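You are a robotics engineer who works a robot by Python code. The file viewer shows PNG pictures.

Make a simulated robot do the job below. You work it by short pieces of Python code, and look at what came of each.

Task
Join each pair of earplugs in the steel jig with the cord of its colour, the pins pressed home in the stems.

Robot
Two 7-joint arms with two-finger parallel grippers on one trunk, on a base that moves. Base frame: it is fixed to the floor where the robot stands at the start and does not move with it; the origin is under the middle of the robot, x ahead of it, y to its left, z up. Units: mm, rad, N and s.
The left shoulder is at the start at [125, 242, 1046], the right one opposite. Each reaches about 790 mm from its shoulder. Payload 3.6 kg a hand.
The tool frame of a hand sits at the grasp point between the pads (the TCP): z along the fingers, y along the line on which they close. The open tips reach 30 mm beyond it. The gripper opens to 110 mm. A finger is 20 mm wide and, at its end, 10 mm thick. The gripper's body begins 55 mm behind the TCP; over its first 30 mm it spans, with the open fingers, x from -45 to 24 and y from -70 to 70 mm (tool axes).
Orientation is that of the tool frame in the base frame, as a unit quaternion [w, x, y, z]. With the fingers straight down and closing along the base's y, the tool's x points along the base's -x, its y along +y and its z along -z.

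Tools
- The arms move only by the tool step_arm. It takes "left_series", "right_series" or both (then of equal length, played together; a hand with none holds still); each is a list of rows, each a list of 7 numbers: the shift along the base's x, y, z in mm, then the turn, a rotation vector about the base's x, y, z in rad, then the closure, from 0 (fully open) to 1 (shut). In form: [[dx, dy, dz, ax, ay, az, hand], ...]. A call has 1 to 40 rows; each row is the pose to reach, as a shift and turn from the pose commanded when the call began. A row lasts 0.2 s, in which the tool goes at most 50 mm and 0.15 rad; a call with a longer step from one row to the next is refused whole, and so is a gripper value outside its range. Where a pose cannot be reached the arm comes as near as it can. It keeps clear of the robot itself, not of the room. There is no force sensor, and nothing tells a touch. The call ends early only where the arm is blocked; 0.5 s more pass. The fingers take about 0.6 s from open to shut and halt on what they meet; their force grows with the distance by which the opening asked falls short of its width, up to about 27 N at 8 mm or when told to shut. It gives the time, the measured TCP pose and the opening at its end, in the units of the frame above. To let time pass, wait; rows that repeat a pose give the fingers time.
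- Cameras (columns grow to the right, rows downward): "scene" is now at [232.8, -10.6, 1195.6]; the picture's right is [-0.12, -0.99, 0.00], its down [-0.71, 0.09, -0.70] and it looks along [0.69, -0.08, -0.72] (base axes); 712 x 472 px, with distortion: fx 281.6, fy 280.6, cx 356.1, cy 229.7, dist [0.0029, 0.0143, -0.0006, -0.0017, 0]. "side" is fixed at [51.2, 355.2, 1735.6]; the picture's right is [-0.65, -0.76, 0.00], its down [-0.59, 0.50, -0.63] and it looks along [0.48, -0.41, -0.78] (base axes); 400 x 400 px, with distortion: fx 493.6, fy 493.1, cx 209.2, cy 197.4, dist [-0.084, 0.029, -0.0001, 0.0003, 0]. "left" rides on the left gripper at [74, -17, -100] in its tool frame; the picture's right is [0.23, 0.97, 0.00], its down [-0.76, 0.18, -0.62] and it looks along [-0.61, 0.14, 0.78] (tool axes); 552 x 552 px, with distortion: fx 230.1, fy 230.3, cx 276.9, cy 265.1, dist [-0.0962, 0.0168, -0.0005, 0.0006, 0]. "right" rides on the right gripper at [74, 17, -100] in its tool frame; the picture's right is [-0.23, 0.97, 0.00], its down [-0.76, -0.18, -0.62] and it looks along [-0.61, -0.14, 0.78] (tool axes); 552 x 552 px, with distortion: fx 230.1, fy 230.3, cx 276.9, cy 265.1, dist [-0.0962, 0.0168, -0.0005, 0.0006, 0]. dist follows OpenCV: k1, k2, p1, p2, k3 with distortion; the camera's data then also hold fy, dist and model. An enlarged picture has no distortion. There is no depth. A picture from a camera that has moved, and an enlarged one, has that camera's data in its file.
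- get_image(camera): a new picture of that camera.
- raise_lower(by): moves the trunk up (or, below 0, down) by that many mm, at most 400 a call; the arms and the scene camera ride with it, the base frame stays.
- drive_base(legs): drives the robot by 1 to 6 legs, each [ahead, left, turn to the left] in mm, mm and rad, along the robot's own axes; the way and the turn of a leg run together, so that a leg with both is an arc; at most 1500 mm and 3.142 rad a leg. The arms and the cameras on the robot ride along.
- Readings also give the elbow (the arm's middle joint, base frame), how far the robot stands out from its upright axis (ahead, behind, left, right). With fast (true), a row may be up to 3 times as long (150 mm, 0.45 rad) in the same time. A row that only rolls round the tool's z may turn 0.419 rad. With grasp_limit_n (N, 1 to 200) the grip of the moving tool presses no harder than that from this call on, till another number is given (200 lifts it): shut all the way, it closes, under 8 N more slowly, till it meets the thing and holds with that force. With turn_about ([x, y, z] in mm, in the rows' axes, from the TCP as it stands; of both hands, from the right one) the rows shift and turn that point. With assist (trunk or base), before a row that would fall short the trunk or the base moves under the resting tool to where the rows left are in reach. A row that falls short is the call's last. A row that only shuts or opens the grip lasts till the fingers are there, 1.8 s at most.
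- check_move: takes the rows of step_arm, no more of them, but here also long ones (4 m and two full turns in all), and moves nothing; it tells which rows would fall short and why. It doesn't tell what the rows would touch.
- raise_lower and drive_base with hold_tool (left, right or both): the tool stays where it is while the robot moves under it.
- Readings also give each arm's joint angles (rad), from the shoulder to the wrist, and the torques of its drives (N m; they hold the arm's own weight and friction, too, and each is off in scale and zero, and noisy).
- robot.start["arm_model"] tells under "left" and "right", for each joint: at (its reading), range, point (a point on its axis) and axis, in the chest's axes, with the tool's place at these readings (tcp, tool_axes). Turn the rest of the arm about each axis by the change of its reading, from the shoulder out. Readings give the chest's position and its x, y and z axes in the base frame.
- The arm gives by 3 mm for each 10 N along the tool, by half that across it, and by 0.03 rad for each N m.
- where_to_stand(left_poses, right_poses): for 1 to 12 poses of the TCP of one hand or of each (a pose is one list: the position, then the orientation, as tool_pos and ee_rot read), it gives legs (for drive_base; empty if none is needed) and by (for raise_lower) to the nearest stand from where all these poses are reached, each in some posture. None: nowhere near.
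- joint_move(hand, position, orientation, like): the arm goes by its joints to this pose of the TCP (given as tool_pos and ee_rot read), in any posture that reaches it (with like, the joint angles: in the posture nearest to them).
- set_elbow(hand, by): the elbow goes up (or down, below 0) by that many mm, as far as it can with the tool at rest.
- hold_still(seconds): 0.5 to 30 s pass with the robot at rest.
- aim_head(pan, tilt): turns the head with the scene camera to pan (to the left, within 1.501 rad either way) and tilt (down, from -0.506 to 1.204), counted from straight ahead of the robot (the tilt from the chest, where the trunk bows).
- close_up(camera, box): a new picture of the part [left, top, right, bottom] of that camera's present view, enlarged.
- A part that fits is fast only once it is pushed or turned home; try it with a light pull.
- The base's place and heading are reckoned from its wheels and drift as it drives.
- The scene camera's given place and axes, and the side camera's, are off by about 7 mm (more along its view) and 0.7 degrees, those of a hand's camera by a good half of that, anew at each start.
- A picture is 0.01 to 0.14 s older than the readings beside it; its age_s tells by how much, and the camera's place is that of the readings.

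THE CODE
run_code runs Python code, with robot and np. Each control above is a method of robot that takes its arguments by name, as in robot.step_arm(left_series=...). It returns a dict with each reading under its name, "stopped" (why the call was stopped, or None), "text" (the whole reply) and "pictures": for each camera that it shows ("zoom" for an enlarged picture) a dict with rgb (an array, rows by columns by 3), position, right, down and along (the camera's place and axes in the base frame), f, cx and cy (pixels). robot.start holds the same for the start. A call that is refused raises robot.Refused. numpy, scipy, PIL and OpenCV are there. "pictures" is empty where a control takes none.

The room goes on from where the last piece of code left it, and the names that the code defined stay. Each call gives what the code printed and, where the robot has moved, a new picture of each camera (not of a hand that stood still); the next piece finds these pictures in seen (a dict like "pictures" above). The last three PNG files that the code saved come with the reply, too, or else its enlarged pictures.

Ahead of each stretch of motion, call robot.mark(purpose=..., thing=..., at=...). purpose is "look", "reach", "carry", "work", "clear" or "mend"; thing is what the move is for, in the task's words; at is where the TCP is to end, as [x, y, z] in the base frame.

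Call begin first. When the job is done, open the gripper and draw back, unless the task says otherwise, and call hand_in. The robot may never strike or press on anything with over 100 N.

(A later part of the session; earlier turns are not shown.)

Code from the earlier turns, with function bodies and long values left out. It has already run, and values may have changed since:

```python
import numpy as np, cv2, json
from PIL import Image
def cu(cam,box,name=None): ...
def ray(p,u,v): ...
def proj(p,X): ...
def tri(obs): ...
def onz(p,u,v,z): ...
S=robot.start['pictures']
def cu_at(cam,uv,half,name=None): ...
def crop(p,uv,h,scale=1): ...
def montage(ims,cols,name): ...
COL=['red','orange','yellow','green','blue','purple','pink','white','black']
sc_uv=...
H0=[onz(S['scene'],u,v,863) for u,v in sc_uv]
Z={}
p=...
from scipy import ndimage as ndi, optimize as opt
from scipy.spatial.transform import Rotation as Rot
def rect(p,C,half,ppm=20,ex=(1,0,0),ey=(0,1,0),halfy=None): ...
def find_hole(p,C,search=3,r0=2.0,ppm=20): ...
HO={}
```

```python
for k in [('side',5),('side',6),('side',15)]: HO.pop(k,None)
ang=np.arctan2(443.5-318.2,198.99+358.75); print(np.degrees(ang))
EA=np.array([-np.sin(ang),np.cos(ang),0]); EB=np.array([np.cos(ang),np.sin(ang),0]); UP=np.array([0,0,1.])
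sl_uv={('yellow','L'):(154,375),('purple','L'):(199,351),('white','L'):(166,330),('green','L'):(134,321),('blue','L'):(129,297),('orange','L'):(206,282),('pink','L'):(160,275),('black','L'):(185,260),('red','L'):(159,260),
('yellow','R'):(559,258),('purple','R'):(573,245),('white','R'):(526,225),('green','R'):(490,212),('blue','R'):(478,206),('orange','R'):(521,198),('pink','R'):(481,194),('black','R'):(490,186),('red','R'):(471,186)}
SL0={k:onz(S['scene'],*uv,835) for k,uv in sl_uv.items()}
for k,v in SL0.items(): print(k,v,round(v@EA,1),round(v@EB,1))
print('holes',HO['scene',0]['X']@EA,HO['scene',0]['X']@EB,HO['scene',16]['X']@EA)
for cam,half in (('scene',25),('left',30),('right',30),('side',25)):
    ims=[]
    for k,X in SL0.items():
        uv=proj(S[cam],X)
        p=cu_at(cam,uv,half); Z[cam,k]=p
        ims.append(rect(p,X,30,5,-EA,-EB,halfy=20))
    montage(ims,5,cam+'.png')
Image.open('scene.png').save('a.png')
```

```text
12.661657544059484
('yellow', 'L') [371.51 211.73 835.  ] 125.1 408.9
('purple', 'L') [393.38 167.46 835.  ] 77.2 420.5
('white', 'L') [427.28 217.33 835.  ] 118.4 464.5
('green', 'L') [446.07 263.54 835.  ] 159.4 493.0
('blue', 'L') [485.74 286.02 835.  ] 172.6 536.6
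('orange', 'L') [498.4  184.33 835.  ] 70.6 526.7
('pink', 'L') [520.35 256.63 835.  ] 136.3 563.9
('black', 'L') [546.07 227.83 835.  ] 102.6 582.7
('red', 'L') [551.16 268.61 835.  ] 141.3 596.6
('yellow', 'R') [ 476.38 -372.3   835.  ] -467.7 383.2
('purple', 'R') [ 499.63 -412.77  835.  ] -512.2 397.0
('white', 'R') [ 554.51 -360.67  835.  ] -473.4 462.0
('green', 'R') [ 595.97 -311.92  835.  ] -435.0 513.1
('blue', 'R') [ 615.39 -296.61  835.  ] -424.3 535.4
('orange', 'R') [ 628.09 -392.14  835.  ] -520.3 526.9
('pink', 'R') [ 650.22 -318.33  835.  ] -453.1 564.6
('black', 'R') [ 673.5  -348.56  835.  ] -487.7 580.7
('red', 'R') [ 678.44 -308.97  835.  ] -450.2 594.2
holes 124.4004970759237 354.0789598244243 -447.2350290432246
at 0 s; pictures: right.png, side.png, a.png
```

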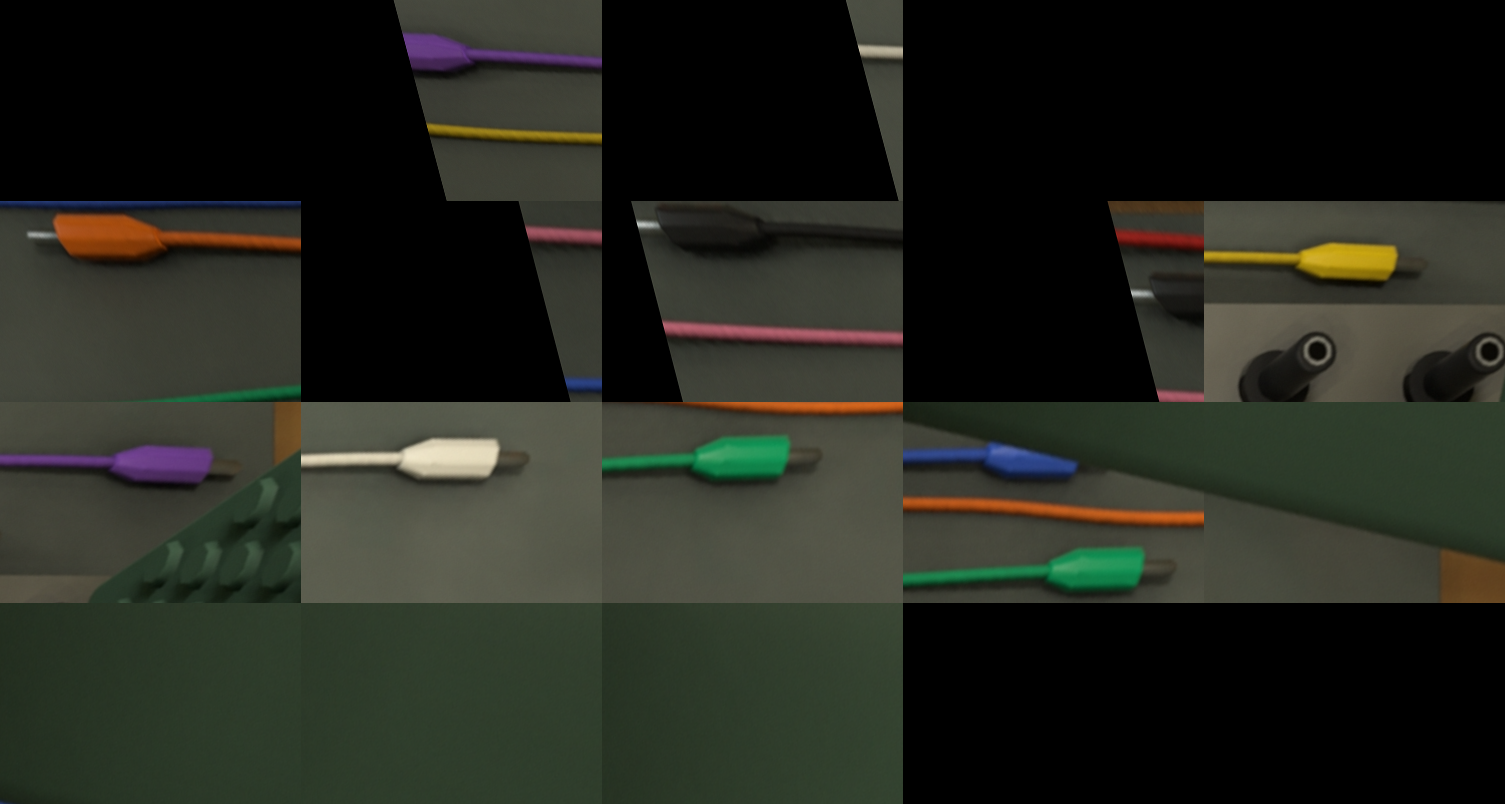

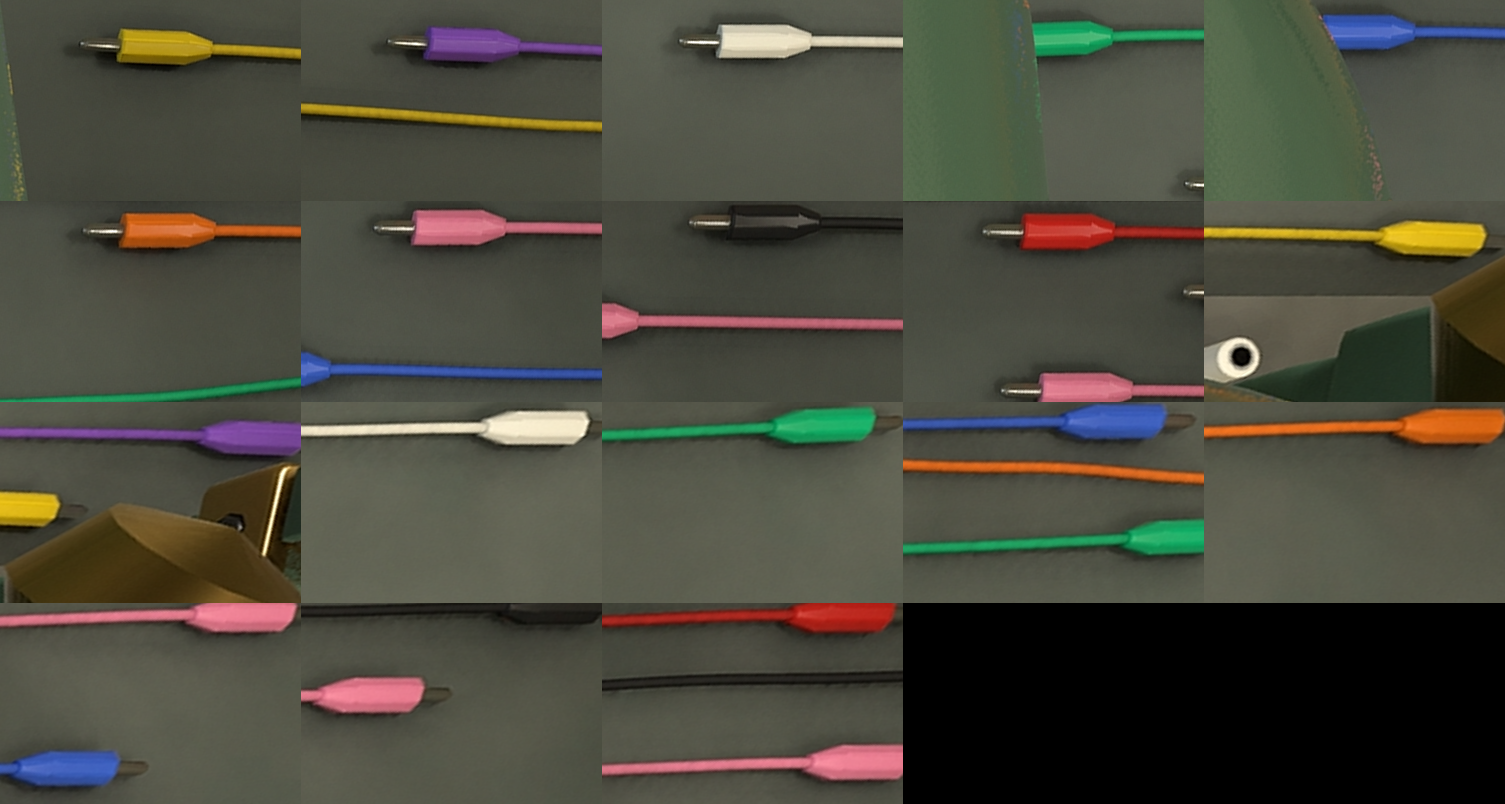

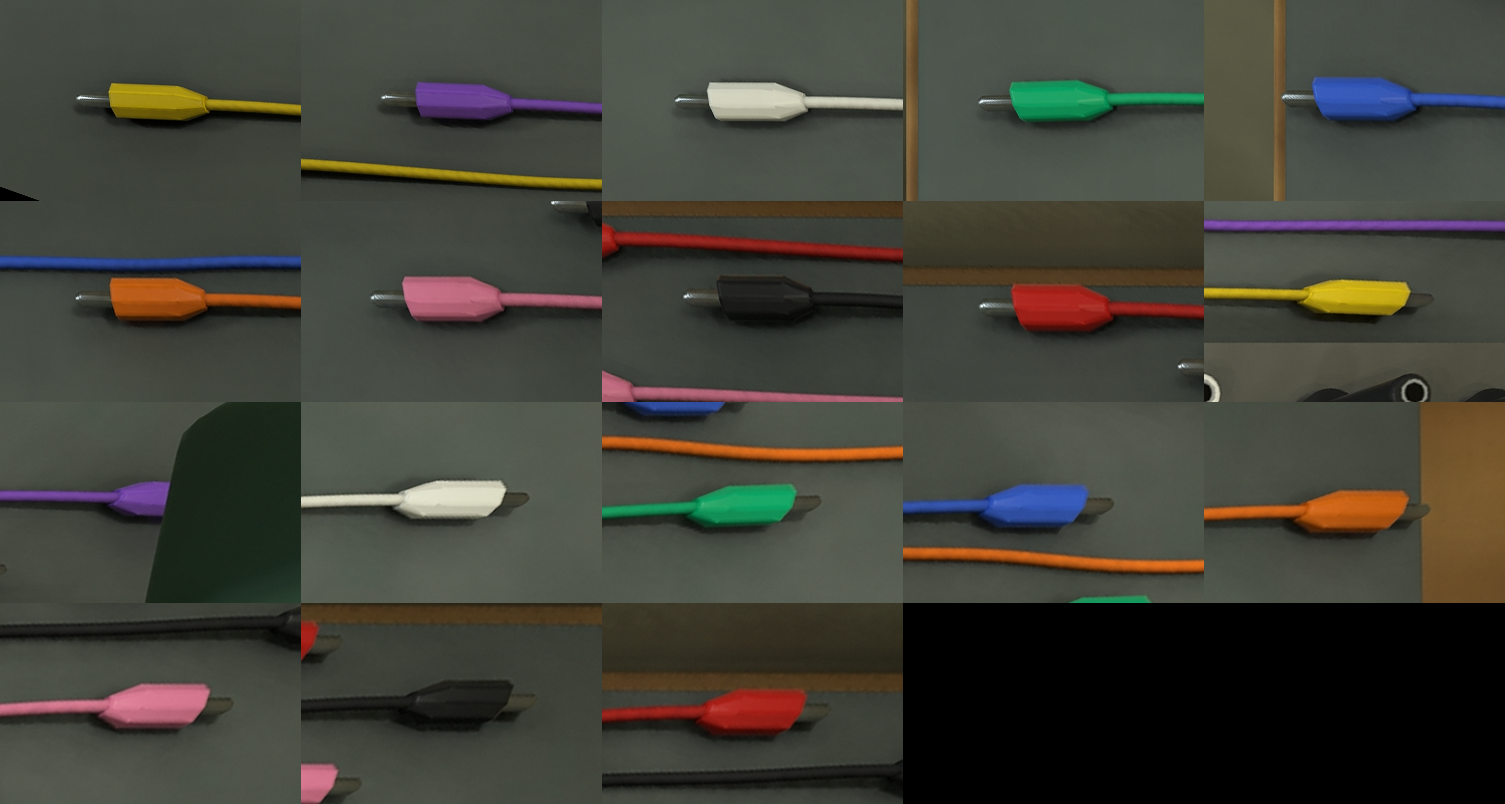

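View /workdir/runs/start0/left.png

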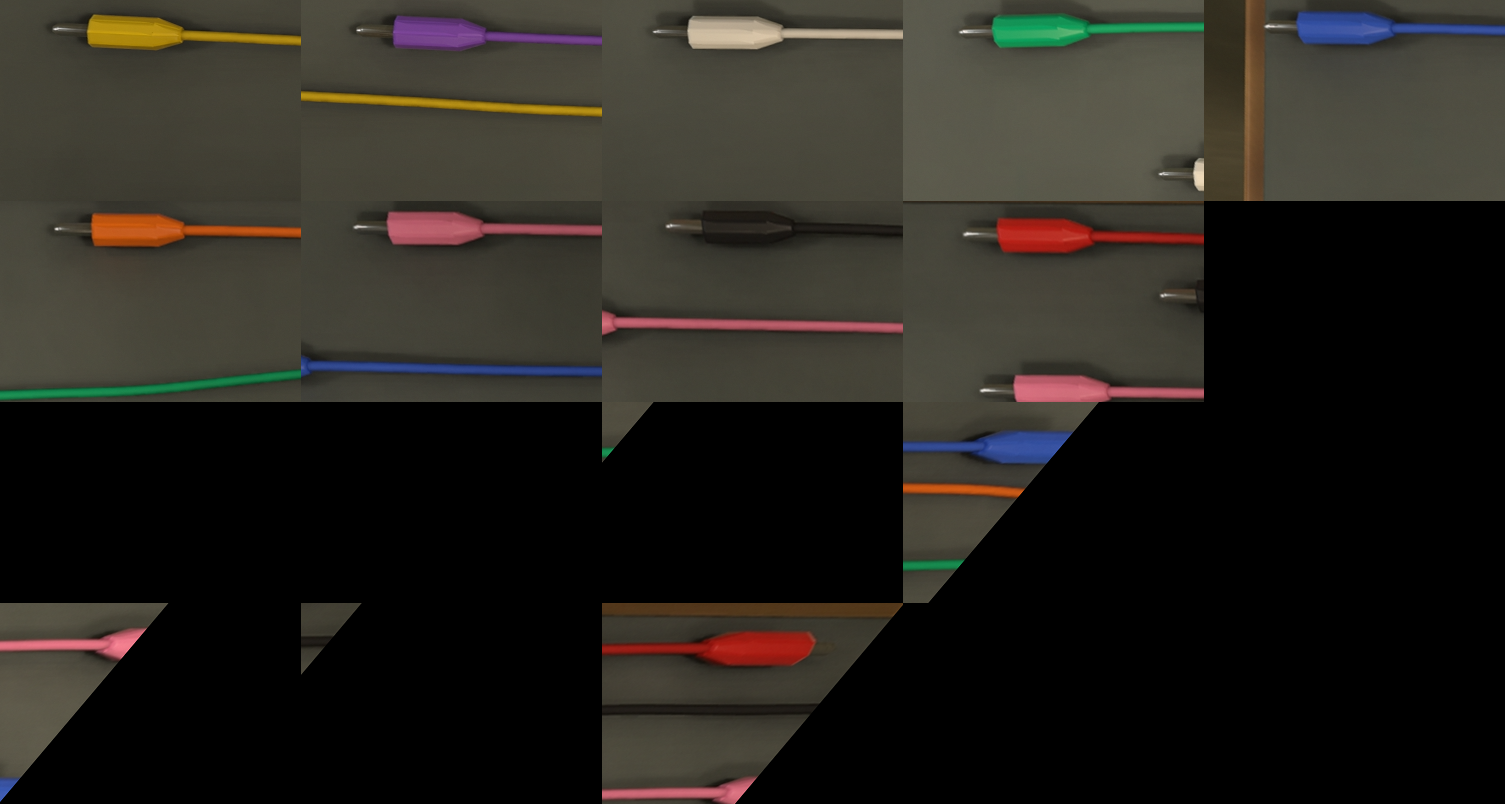

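```python
def T(a,b,z): return a*EA+b*EB+z*UP
def abz(X): X=np.array(X); return np.array([X@EA,X@EB,X[2]])
def grid(im,step=50):
    im=im.copy()
    for x in range(0,im.shape[1],step): cv2.line(im,(x,0),(x,6),(255,255,0),1)
    for y in range(0,im.shape[0],step): cv2.line(im,(0,y),(6,y),(255,255,0),1)
    return im
CN={'matFL':onz(S['scene'],126,265,832),'matFR':onz(S['scene'],503,178,832),'matNR':onz(S['scene'],622,274,832),'jigFL':onz(S['scene'],118,418,850),'jigNL':onz(S['scene'],111,454,850),'jigNR':onz(S['scene'],602,270,850)}
for k,v in CN.items(): print(k,abz(v))
ims=[]
for cam,half in (('scene',30),('left',35),('side',30),('right',35)):
    for k,X in CN.items():
        p=cu_at(cam,proj(S[cam],X),half); Z[cam,k]=p
        ims.append(rect(p,X,25,5,-EA,-EB))
montage(ims,6,'a.png')
# pad corners
def Rq(q): return Rot.from_quat([q[1],q[2],q[3],q[0]]).as_matrix()
ims=[]
for side in ('left','right'):
    P=np.array(robot.start[side+'_tool_pos']);R=Rq(robot.start[side+'_ee_rot'])
    for cam in (side,'scene'):
        for sy in (-1,1):
            X=P+R@np.array([0,55*sy,30]); uv=proj(S[cam],X)
            if not(0<uv[0]<S[cam]['rgb'].shape[1]): continue
            p=cu_at(cam,uv,45); Z[cam,side,sy]=p
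            im=p['rgb'].copy(); im=np.clip(im*1.8,0,255).astype(np.uint8)
            for sx in (-1,1):
                q=proj(p,P+R@np.array([10*sx,55*sy,30])); print(side,cam,sy,sx,q)
                cv2.circle(im,(int(q[0]),int(q[1])),3,(255,0,0),1)
            ims.append(im)
montage(ims[:4],2,'b.png'); montage(ims[4:],2,'c.png')
```

```text
matFL [189.91 606.   832.  ]
matFR [-536.64  598.    832.  ]
matNR [-535.46  328.38  832.  ]
jigFL [144.75 368.92 850.  ]
jigNL [143.62 338.76 850.  ]
jigNR [-491.67  337.98  850.  ]
left left -1 -1 [286.77 365.78]
left left -1 1 [285.59 195.64]
left left 1 -1 [231.86 347.06]
left left 1 1 [307.78 205.46]
left scene -1 -1 [362.29 212.26]
left scene -1 1 [346.48 263.61]
left scene 1 -1 [371.48 211.22]
left scene 1 1 [326.77 266.16]
right right -1 -1 [320.76 346.4 ]
right right -1 1 [244.84 206.47]
right right 1 -1 [266.32 365.93]
right right 1 1 [265.86 195.73]
right scene 1 -1 [311.45 181.83]
right scene 1 1 [415.91 296.54]
at 0 s; pictures: a.png, b.png, c.png
```

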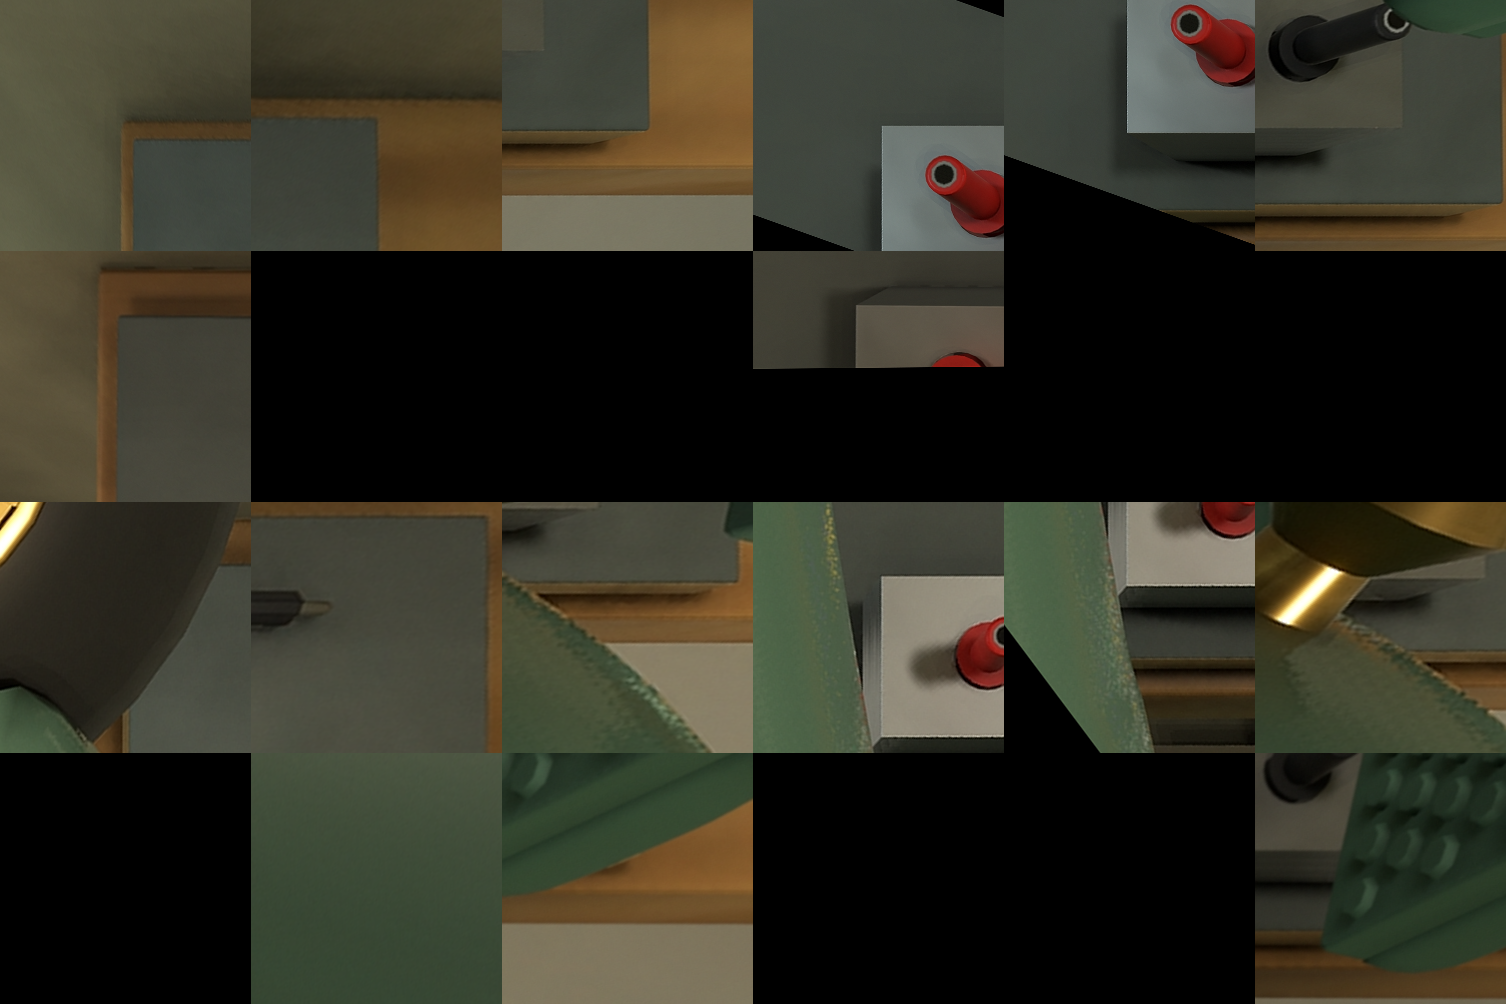

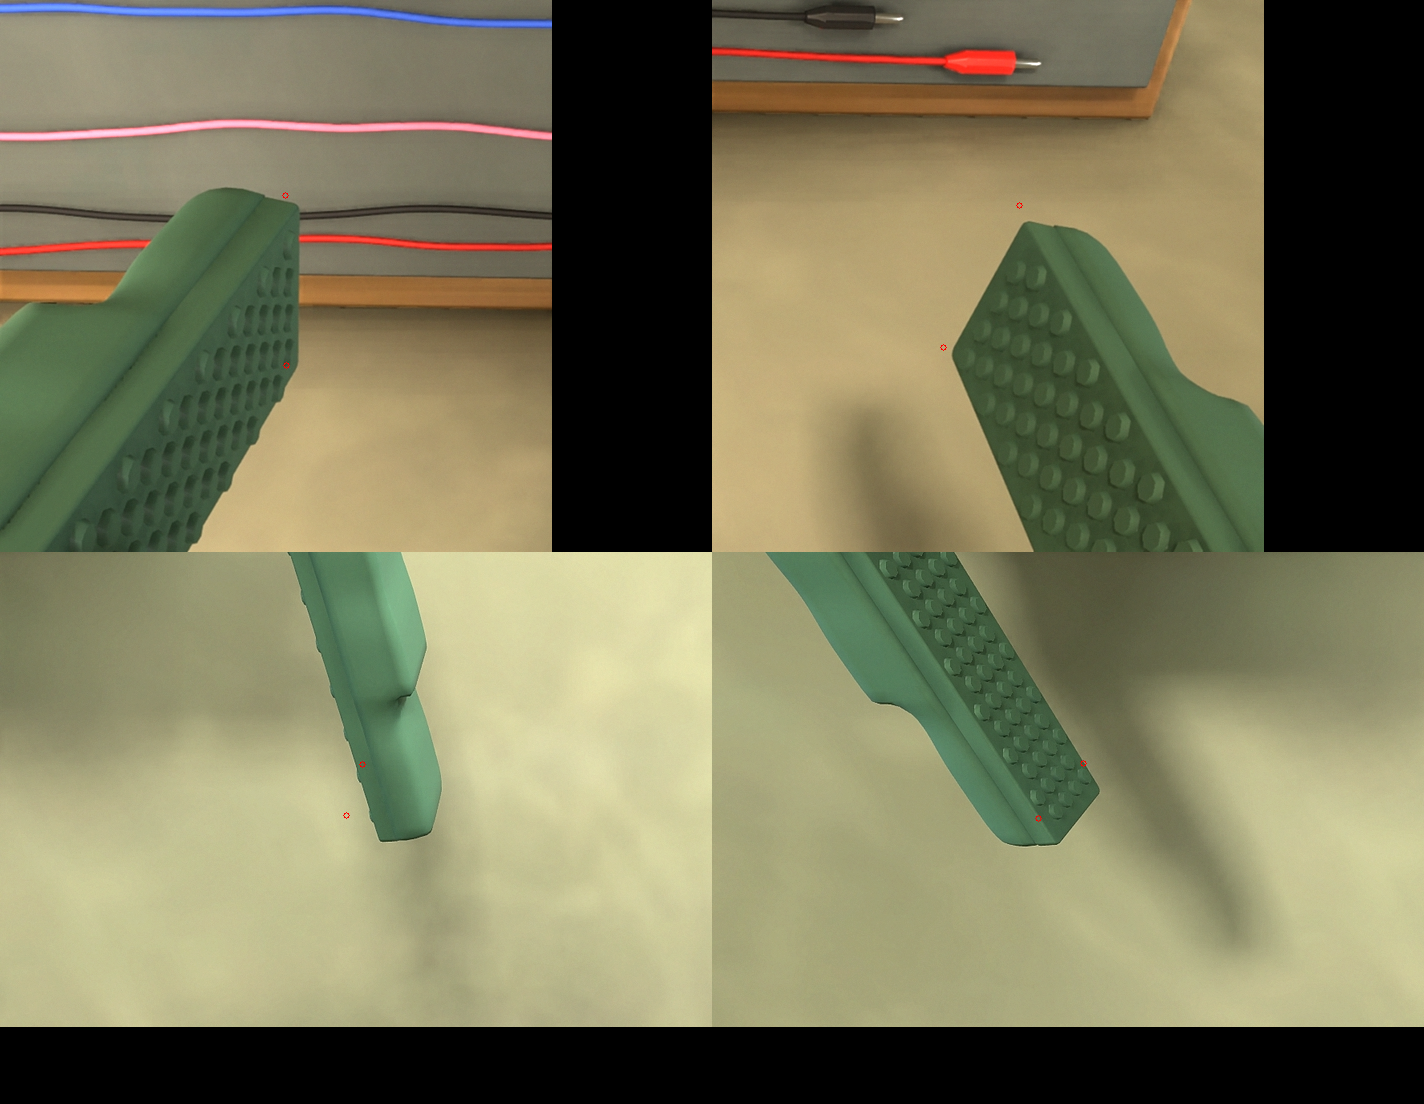

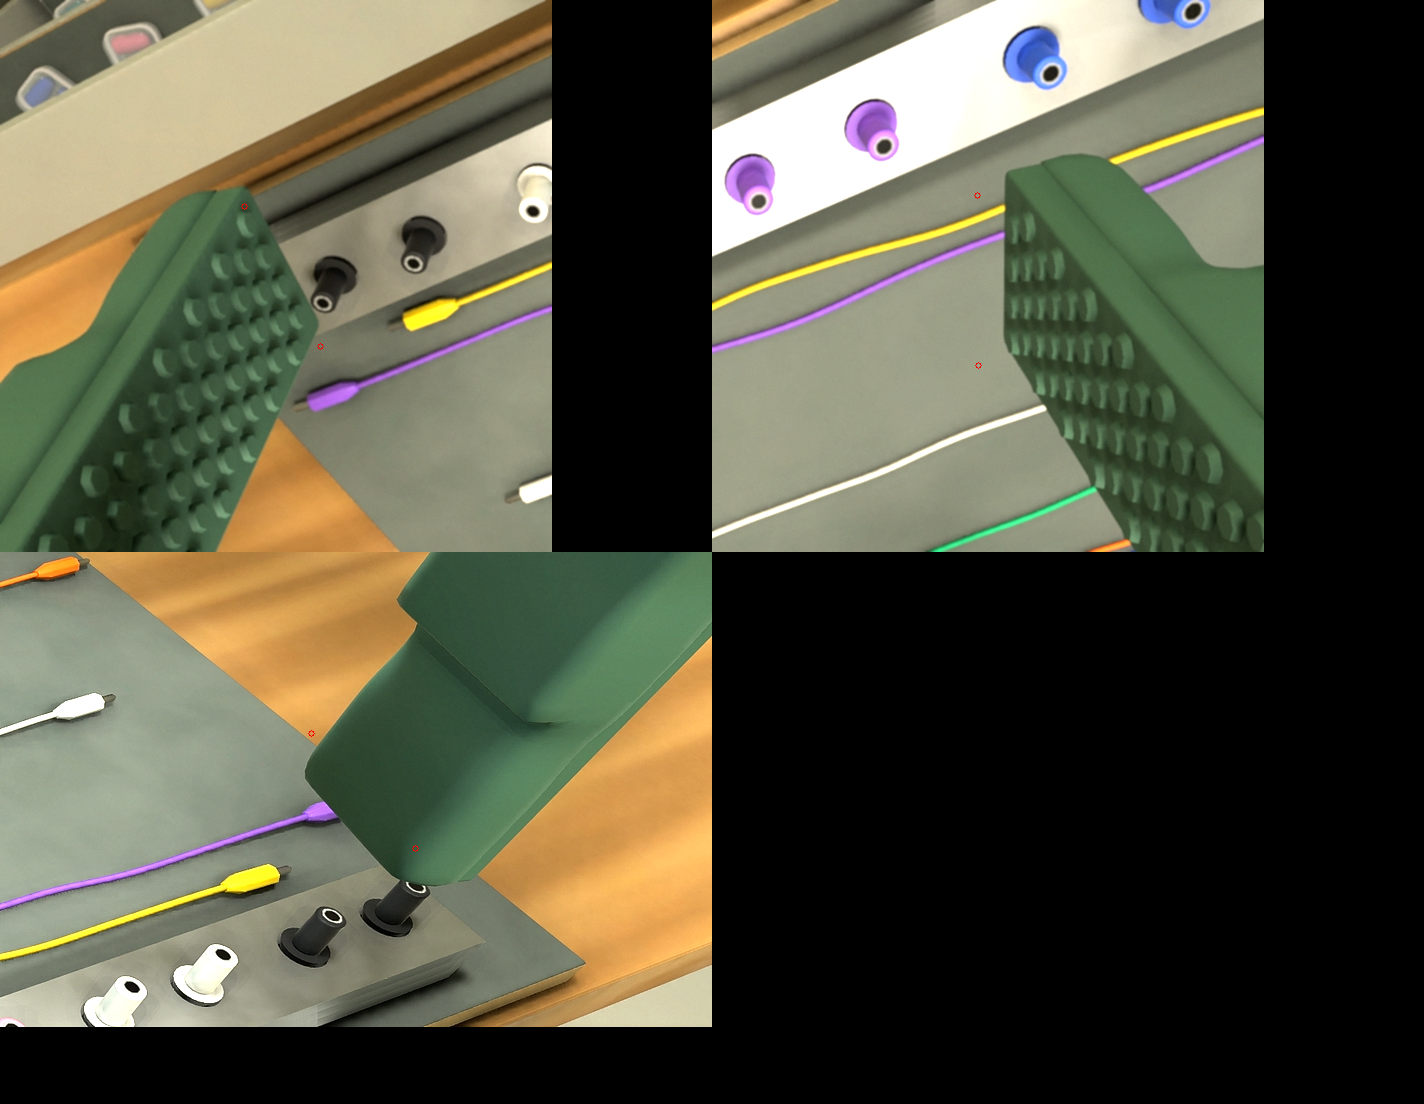

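```python
def nrm(p,uv):
    d=ray(p,*uv); return np.array([d@p['right'],d@p['down']])/(d@p['along'])
def camR(p):
    R=np.stack([p['right'],p['down'],p['along']],1); U,_,V=np.linalg.svd(R); return U@V
OBS=[]  # (cam, pos, R, xy, landmark, sigma_rad)
def add(cam,p,uv,lm,sig_mm,dist):
    OBS.append((cam,np.array(p['position']),camR(p),nrm(p,uv),lm,sig_mm/dist))
for (cam,i),h in HO.items(): add(cam,Z[cam,i],h['uv'],('hole',i),0.08,np.linalg.norm(h['X']-S[cam]['position']))
keys=list(SL0.keys())
tips={'scene':{('yellow','L'):(76,101),('purple','L'):(381,100),('white','L'):(675,101),('green','L'):(978,101),('blue','L'):(1282,98),('orange','L'):(75,298),('pink','L'):(371,297),('black','L'):(683,296),('red','L'):(979,306),('yellow','R'):(1433,299),('white','R'):(529,498),('green','R'):(821,501),('blue','R'):(1113,504),('orange','R'):(1429,510),('pink','R'):(233,704),('black','R'):(535,701),('red','R'):(830,711)},
'left':{('yellow','L'):(52,29),('purple','L'):(356,30),('white','L'):(653,32),('green','L'):(959,32),('blue','L'):(1264,26),('orange','L'):(54,229),('pink','L'):(353,227),('black','L'):(666,226),('red','L'):(963,234)},
'side':{('yellow','L'):(80,45),('purple','L'):(387,43),('white','L'):(679,42),('orange','L'):(83,231),('pink','L'):(374,228),('black','L'):(689,222),('red','L'):(983,231),('blue','R'):(1195,421),('pink','R'):(452,694),('yellow','R'):(86,510)},
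'right':{('orange','L'):(27,235),('yellow','R'):(1427,265),('purple','R'):(241,468),('white','R'):(529,457),('green','R'):(822,455)}}
for cam,d in tips.items():
    for k,(x,y) in d.items():
        t=keys[y//201*5+x//301]
        X=SL0[t]-EA*((x%301)-150)/5-EB*((y%201)-100)/5
        add(cam,Z[cam,t],proj(Z[cam,t],X),('tip',k),0.35,np.linalg.norm(X-S[cam]['position']))
ck=list(CN.keys())
cor=[('scene','matFL',134,140),('scene','matFR',378,118),('scene','matNR',649,130),('scene','jigFL',882,126),('scene','jigNL',1127,133),('scene','jigNR',1402,128),
('left','matFL',119,317),('left','jigFL',856,306),('side','matFR',488,517),('side','matNR',738,581),('side','jigFL',881,576),('side','jigNL',1127,586),('side','jigNR',1484,578),
('scene','tabFL',124,123),('left','tabFL',100,270)]
for cam,k,x,y in cor:
    t=ck[x//251]; X=CN[t]-EA*((x%251)-125)/5-EB*((y%251)-125)/5
    add(cam,Z[cam,t],proj(Z[cam,t],X),('cor',k),0.3,np.linalg.norm(X-S[cam]['position']))
padobs=[('left','left',-1,1,299,204),('left','left',-1,-1,298,366),('left','left',1,1,314,220),('left','left',1,-1,239,355),('scene','left',-1,1,380,290),('scene','left',1,-1,388,239),('scene','left',1,1,347,293),
('right','right',-1,1,247,186),('right','right',-1,-1,319,325),('right','right',1,1,294,171),('right','right',1,-1,292,341)]
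for cam,side,sy,sx,x,y in padobs: add(cam,Z[cam,side,sy],(x,y),('pad',side,sy,sx),0.4,160 if cam!='scene' else 320)
CAMS=['scene','left','right','side']
def unpack(x):
    P={};k=0
    for c in CAMS: P[c]=x[k:k+6];k+=6
    P['jig']=x[k:k+6];k+=6  # x0,y0,z,ang,p1,p2
    P['z']=x[k:k+4];k+=4   # tip z, mat z, jig z, table z
    P['pad']=x[k:k+3];k+=3
    for l in FREE: P[l]=x[k:k+2];k+=2
    return P
FREE=sorted({o[4] for o in OBS if o[4][0] in('tip','cor')})
def holeX(j,i):
    s=(i//2)*j[5]+(i%2)*j[4]
    return np.array([j[0]+s*np.sin(j[3]),j[1]-s*np.cos(j[3]),j[2]])
def lmX(P,l):
    if l[0]=='hole': return holeX(P['jig'],l[1])
    if l[0]=='tip': return np.array([*P[l],P['z'][0]])
    if l[0]=='cor': return np.array([*P[l],P['z'][{'mat':1,'jig':2,'tab':3}[l[1][:3]]]])
    if l[0]=='pad': return np.array(robot.start[l[1]+'_tool_pos'])+Rq(robot.start[l[1]+'_ee_rot'])@(P['pad']*[l[3],l[2],1])
def resid(x):
    P=unpack(x);r=[]
    Rc={c:Rot.from_rotvec(P[c][3:]).as_matrix() for c in CAMS}
    for cam,pos,R,xy,l,s in OBS:
        c=Rc[cam].T@(R.T@(lmX(P,l)-pos)-P[cam][:3]); r+=list((c[:2]/c[2]-xy)/s)
    for c in CAMS:
        f=1 if c in('scene','side') else 0.55
        r+=list(P[c][:3]/(f*np.array([4,4,6])))+list(P[c][3:]/(f*0.008))
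    r+=list((P['pad']-[9.8,55.3,30])/[0.5,0.5,0.4])
    return np.array(r)
x0=np.concatenate([np.zeros(24),[322,200,863,ang,32,72],[835,832,850,825],[10,55,30]]+[(SL0[l[1]] if l[0]=='tip' else CN.get(l[1],CN['matFL']))[:2] for l in FREE])
f=opt.least_squares(resid,x0,loss='soft_l1',x_scale='jac'); P0=unpack(f.x)
sd=unpack(np.sqrt(np.diag(np.linalg.inv(f.jac.T@f.jac))))
print('cost',f.cost,len(f.fun))
for k in CAMS: print(k,P0[k][:3],P0[k][3:]*1000,sd[k][:3],sd[k][3:]*1000)
print(P0['jig'],np.degrees(P0['jig'][3]),sd['jig']);print(P0['z'],sd['z'],P0['pad'])
ang=P0['jig'][3]; EA=np.array([-np.sin(ang),np.cos(ang),0]); EB=np.array([np.cos(ang),np.sin(ang),0])
for l in FREE: print(l,abz(lmX(P0,l)))
print(abz(holeX(P0['jig'],0)),abz(holeX(P0['jig'],17)))
for o,e in zip(OBS,f.fun[:2*len(OBS)].reshape(-1,2)):
    if np.abs(e).max()>1.5: print(o[0],o[4],e)
```

```text
cost 21.788433652672843 249
scene [-7.73 -2.47  1.14] [10.55  6.24 -0.04] [0.51 0.54 0.63] [1.44 0.97 0.87]
left [-1.48 -0.6  -3.76] [-2.    3.24 -5.14] [0.39 0.56 0.8 ] [2.84 1.6  2.09]
right [0.21 2.42 0.08] [-0.72 -8.92 -4.97] [0.29 0.44 0.67] [1.59 1.11 0.87]
side [-2.84  1.36  2.69] [-4.92  0.16  1.61] [1.78 1.2  1.31] [1.22 1.6  1.27]
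[326.21 204.7  862.49   0.22  32.15  72.34] 12.58265631508868 [0.75 0.76 1.02 0.   0.07 0.14]
[832.85 829.14 847.11 818.49] [1.05 1.33 1.09 1.66] [ 9.8  56.21 30.04]
('cor', 'jigFL') [149.63 378.7  847.11]
('cor', 'jigNL') [149.6  346.86 847.11]
('cor', 'jigNR') [-502.78  346.8   847.11]
('cor', 'matFL') [194.25 617.14 829.14]
('cor', 'matFR') [-548.4   617.26  829.14]
('cor', 'matNR') [-547.5   336.55  829.14]
('cor', 'tabFL') [203.66 632.   818.49]
('tip', ('black', 'L')) [121.42 597.06 832.85]
('tip', ('black', 'R')) [-513.57  597.4   832.85]
('tip', ('blue', 'L')) [192.64 549.33 832.85]
('tip', ('blue', 'R')) [-442.43  549.38  832.85]
('tip', ('green', 'L')) [179.7  504.09 832.85]
('tip', ('green', 'R')) [-454.97  527.08  832.85]
('tip', ('orange', 'L')) [ 90.4  539.71 832.85]
('tip', ('orange', 'R')) [-544.66  539.76  832.85]
('tip', ('pink', 'L')) [157.73 577.43 832.85]
('tip', ('pink', 'R')) [-477.3   579.94  832.85]
('tip', ('purple', 'L')) [ 96.02 431.38 832.85]
('tip', ('purple', 'R')) [-538.32  407.54  832.85]
('tip', ('red', 'L')) [161.47 609.15 832.85]
('tip', ('red', 'R')) [-473.58  609.11  832.85]
('tip', ('white', 'L')) [138.93 475.43 832.85]
('tip', ('white', 'R')) [-495.91  475.21  832.85]
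('tip', ('yellow', 'L')) [145.1  419.43 832.85]
('tip', ('yellow', 'R')) [-489.14  393.87  832.85]
[128.72 362.97 862.49] [-482.14  362.97  862.49]
at 0 s; pictures: none, as the robot has not moved
```

```python
CAL={c:P0[c].copy() for c in CAMS}
def cal(cam,p):
    R=camR(p); q=dict(p); q['position']=np.array(p['position'])+R@CAL[cam][:3]; R2=R@Rot.from_rotvec(CAL[cam][3:]).as_matrix()
    q['right'],q['down'],q['along']=R2.T; return q
# wall foot from the left camera
p=cal('left',cu('left',[400,110,500,210]))
Image.fromarray(np.clip(rect(p,T(520,620,0),130,2,-EA,-EB,halfy=100)*2.0,0,255).astype(np.uint8)).save('a.png')
# sleeve shape
p=cal('left',cu('left',[355,45,395,85]))
im=rect(p,T(132,419.5,832.7),18,30,-EA,-EB,halfy=6)
p2=cal('scene',cu('scene',[130,358,180,392]))
im2=rect(p2,T(132,419.5,832.7),18,30,-EA,-EB,halfy=6)
p3=cal('side',cu('side',[135,340,170,375]))
im3=rect(p3,T(132,419.5,832.7),18,30,-EA,-EB,halfy=6)
montage([grid(i,30) for i in (im,im2,im3)],1,'b.png')
# finger outline in the tool's y-z plane at x=+10, and the rail at x=24
P=np.array(robot.start['left_tool_pos']);R=Rq(robot.start['left_ee_rot'])
p=cal('scene',cu('scene',[0,0,280,186]))
a=rect(p,P+R@np.array([10,0,-35]),90,6,-R[:,1],R[:,2],halfy=75)
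b=rect(p,P+R@np.array([24,0,-35]),90,6,-R[:,1],R[:,2],halfy=75)
montage([grid(np.clip(i*1.6,0,255).astype(np.uint8),30) for i in (a,b)],2,'c.png')
```

```text
at 0 s; pictures: a.png, b.png
```

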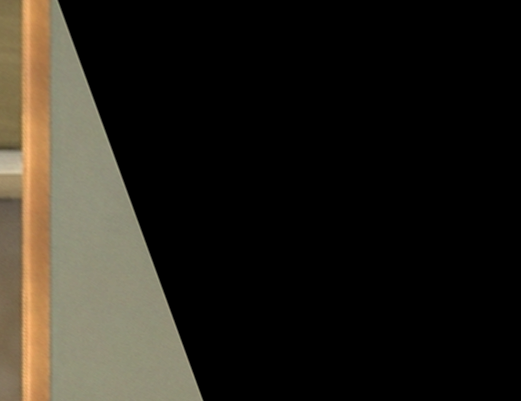

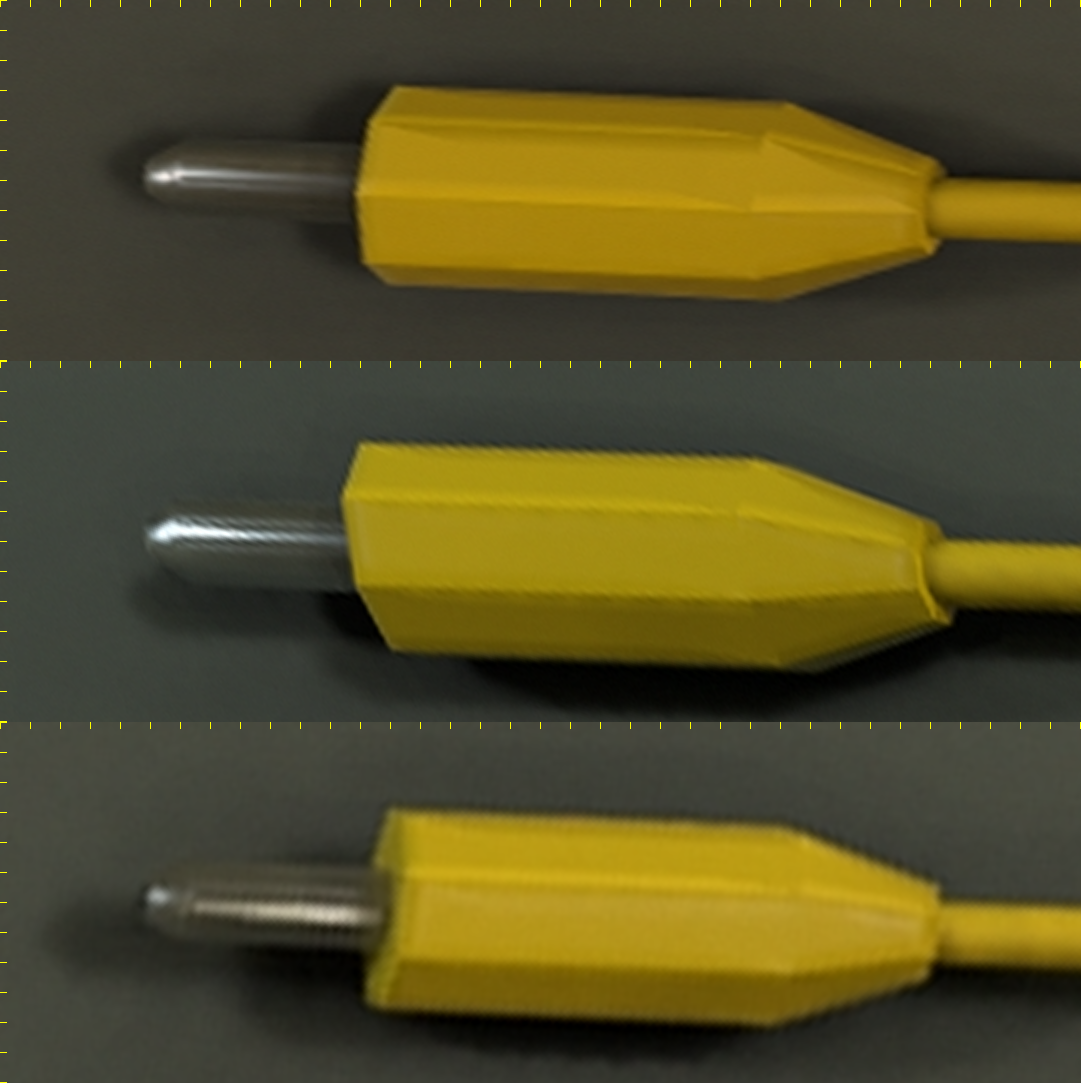

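View /workdir/runs/start0/c.png

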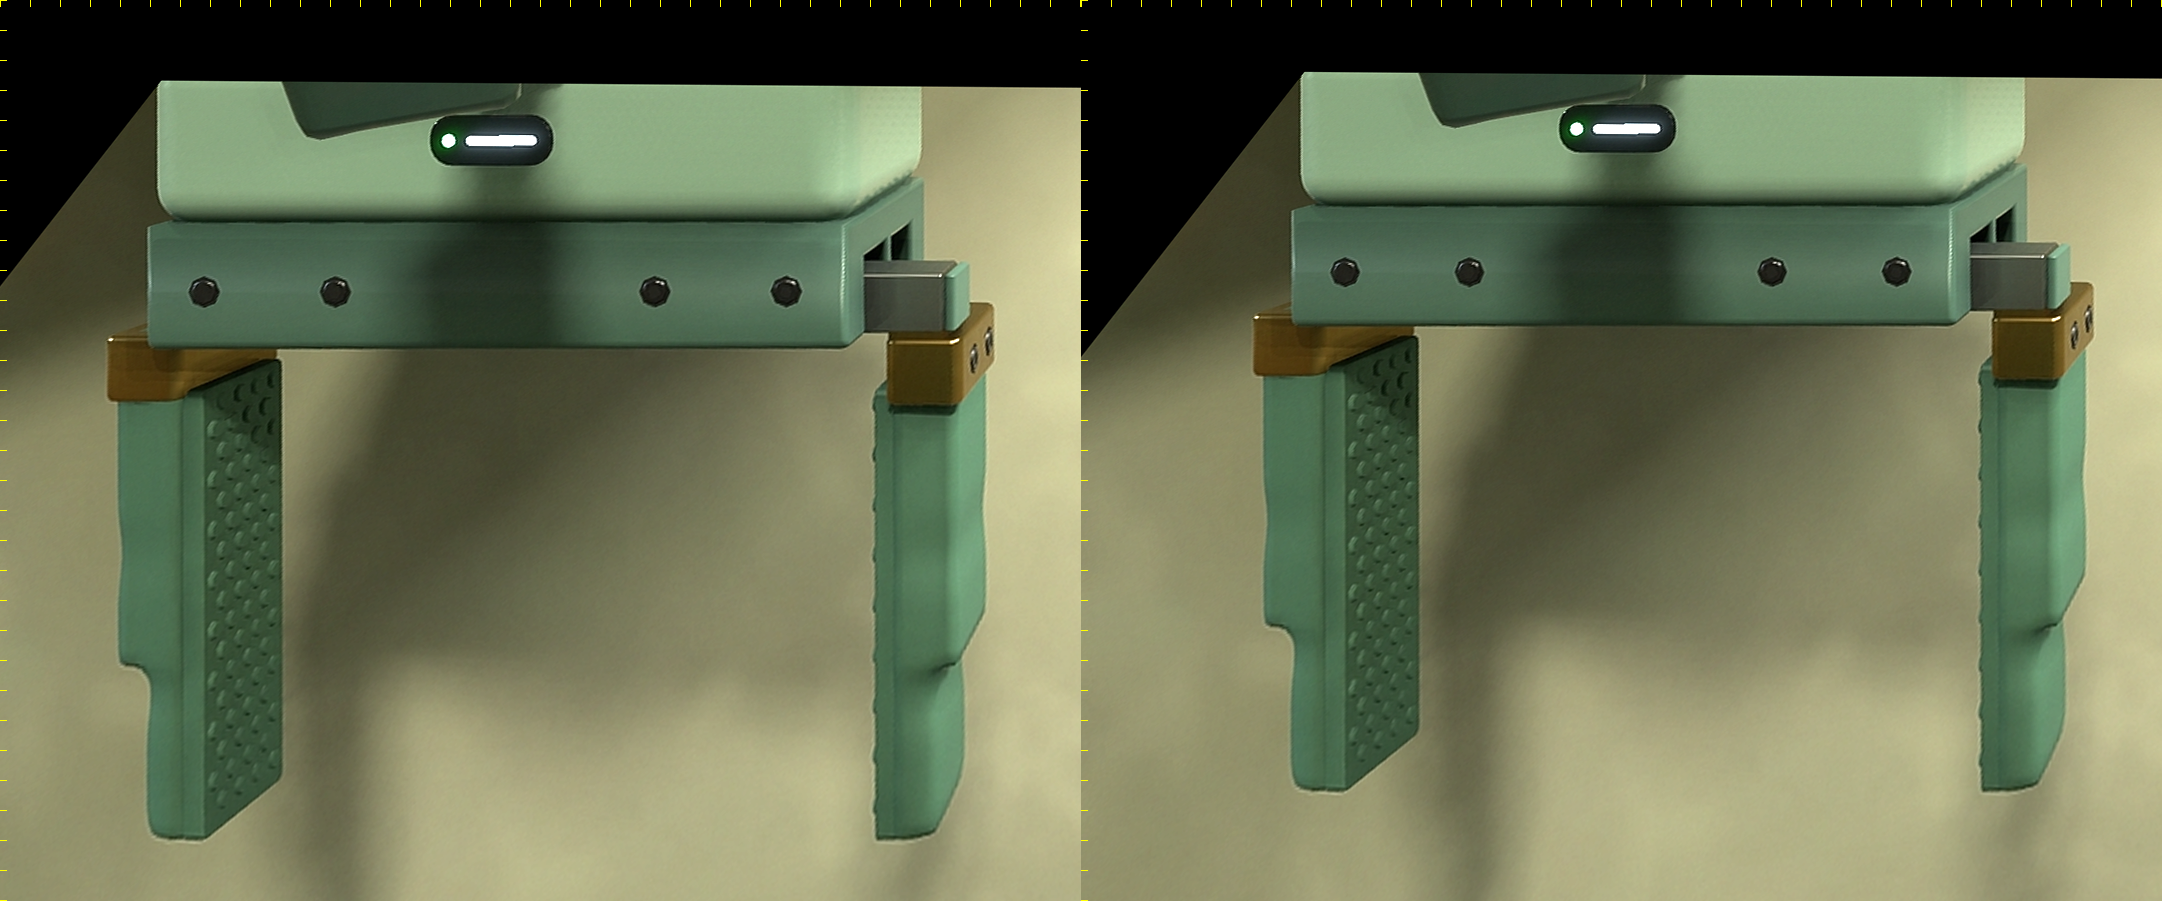

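```python
AM=robot.start['arm_model']
def fk(side,q,full=False):
    m=AM[side]; R=np.eye(3); t=np.zeros(3); pts=[];axs=[]
    for j in range(7):
        ax=np.array(m['axis'][j]);ax=ax/np.linalg.norm(ax); pt=np.array(m['point'][j])
        pts.append(R@pt+t);axs.append(R@ax)
        Rj=Rot.from_rotvec(ax*(q[j]-m['at'][j])).as_matrix()
        t=R@(pt-Rj@pt)+t; R=R@Rj
    P=R@np.array(m['tcp'])+t; Rt=R@np.array(m['tool_axes']).T
    return (P,Rt,np.array(pts),np.array(axs)) if full else (P,Rt)
def quat(R):
    x,y,z,w=Rot.from_matrix(R).as_quat(); return [float(w),float(x),float(y),float(z)]
SG={'left':1,'right':-1}
def Rgrasp(side,th,psi):
    # pin direction p points outward; psi>0 swings the hand towards the robot
    th=np.radians(th);psi=np.radians(psi)
    p=SG[side]*EA*np.cos(psi)+EB*np.sin(psi)
    z=-UP*np.cos(th)+p*np.sin(th); x=p*np.cos(th)+UP*np.sin(th)
    return np.stack([x,np.cross(z,x),z],1)
def Rins(side,th,psi):
    th=np.radians(th);psi=np.radians(psi)
    h=SG[side]*EA*np.cos(psi)-EB*np.sin(psi)   # from the plug towards the hand
    z=-UP*np.sin(th)-h*np.cos(th); x=-UP*np.cos(th)+h*np.sin(th)
    return np.stack([x,np.cross(z,x),z],1)
def gpt(th,d=3.0):
    th=np.radians(th); return np.array([-10+d*np.sin(th),0,30-d*np.cos(th)])
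TIP={l[1]:lmX(P0,l) for l in FREE if l[0]=='tip'}
def cycle(side,col,th,psi,psi2):
    e='L' if side=='left' else 'R'
    G=TIP[col,e]-SG[side]*EA*15.5; R1=Rgrasp(side,th,psi)
    Hh=holeX(P0['jig'],2*COL.index(col)+(side=='right'))+UP*7.5; R2=Rins(side,th,psi2)
    return [(G+UP*50-R1@gpt(th),R1),(G-R1@gpt(th),R1),(G+UP*50-R1@gpt(th),R1),(Hh+UP*40-R2@gpt(th),R2),(Hh-R2@gpt(th),R2),(Hh+UP*60-R2@gpt(th),R2)]
def rows_for(side,poses,cur,hand=0.9):
    P,R=cur
    return [[*map(float,p-P),*map(float,Rot.from_matrix(r@R.T).as_rotvec()),hand] for p,r in poses]
cur={s:(np.array(robot.start[s+'_tool_pos']),Rq(robot.start[s+'_ee_rot'])) for s in SG}
r=robot.check_move(left_series=rows_for('left',cycle('left','yellow',45,0,20),cur['left']))
print(r.keys());print(r['text'])
r=robot.check_move(right_series=rows_for('right',cycle('right','yellow',42,0,20),cur['right']))
print(r['text'])
```

```text
dict_keys(['stopped', 'text', 'left hand would fall short', 'pictures'])
left hand would fall short: row 1, 4, 5, 6 (row 1: joint 5 at its end (1 is at the shoulder); short by 211.0 mm and 1.466 rad; the last pose is in reach with the trunk moved by 200.0 mm; with assist the robot looks for a place from which the rows are in reach)
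right hand would fall short: row 1, 2, 3, 4 (row 1: joint 1, 7 at its end (1 is at the shoulder); short by 223.0 mm and 1.606 rad; another posture of the arm reaches the last pose; with assist the robot looks for a place from which the rows are in reach)
at 0 s; pictures: scene, side
```

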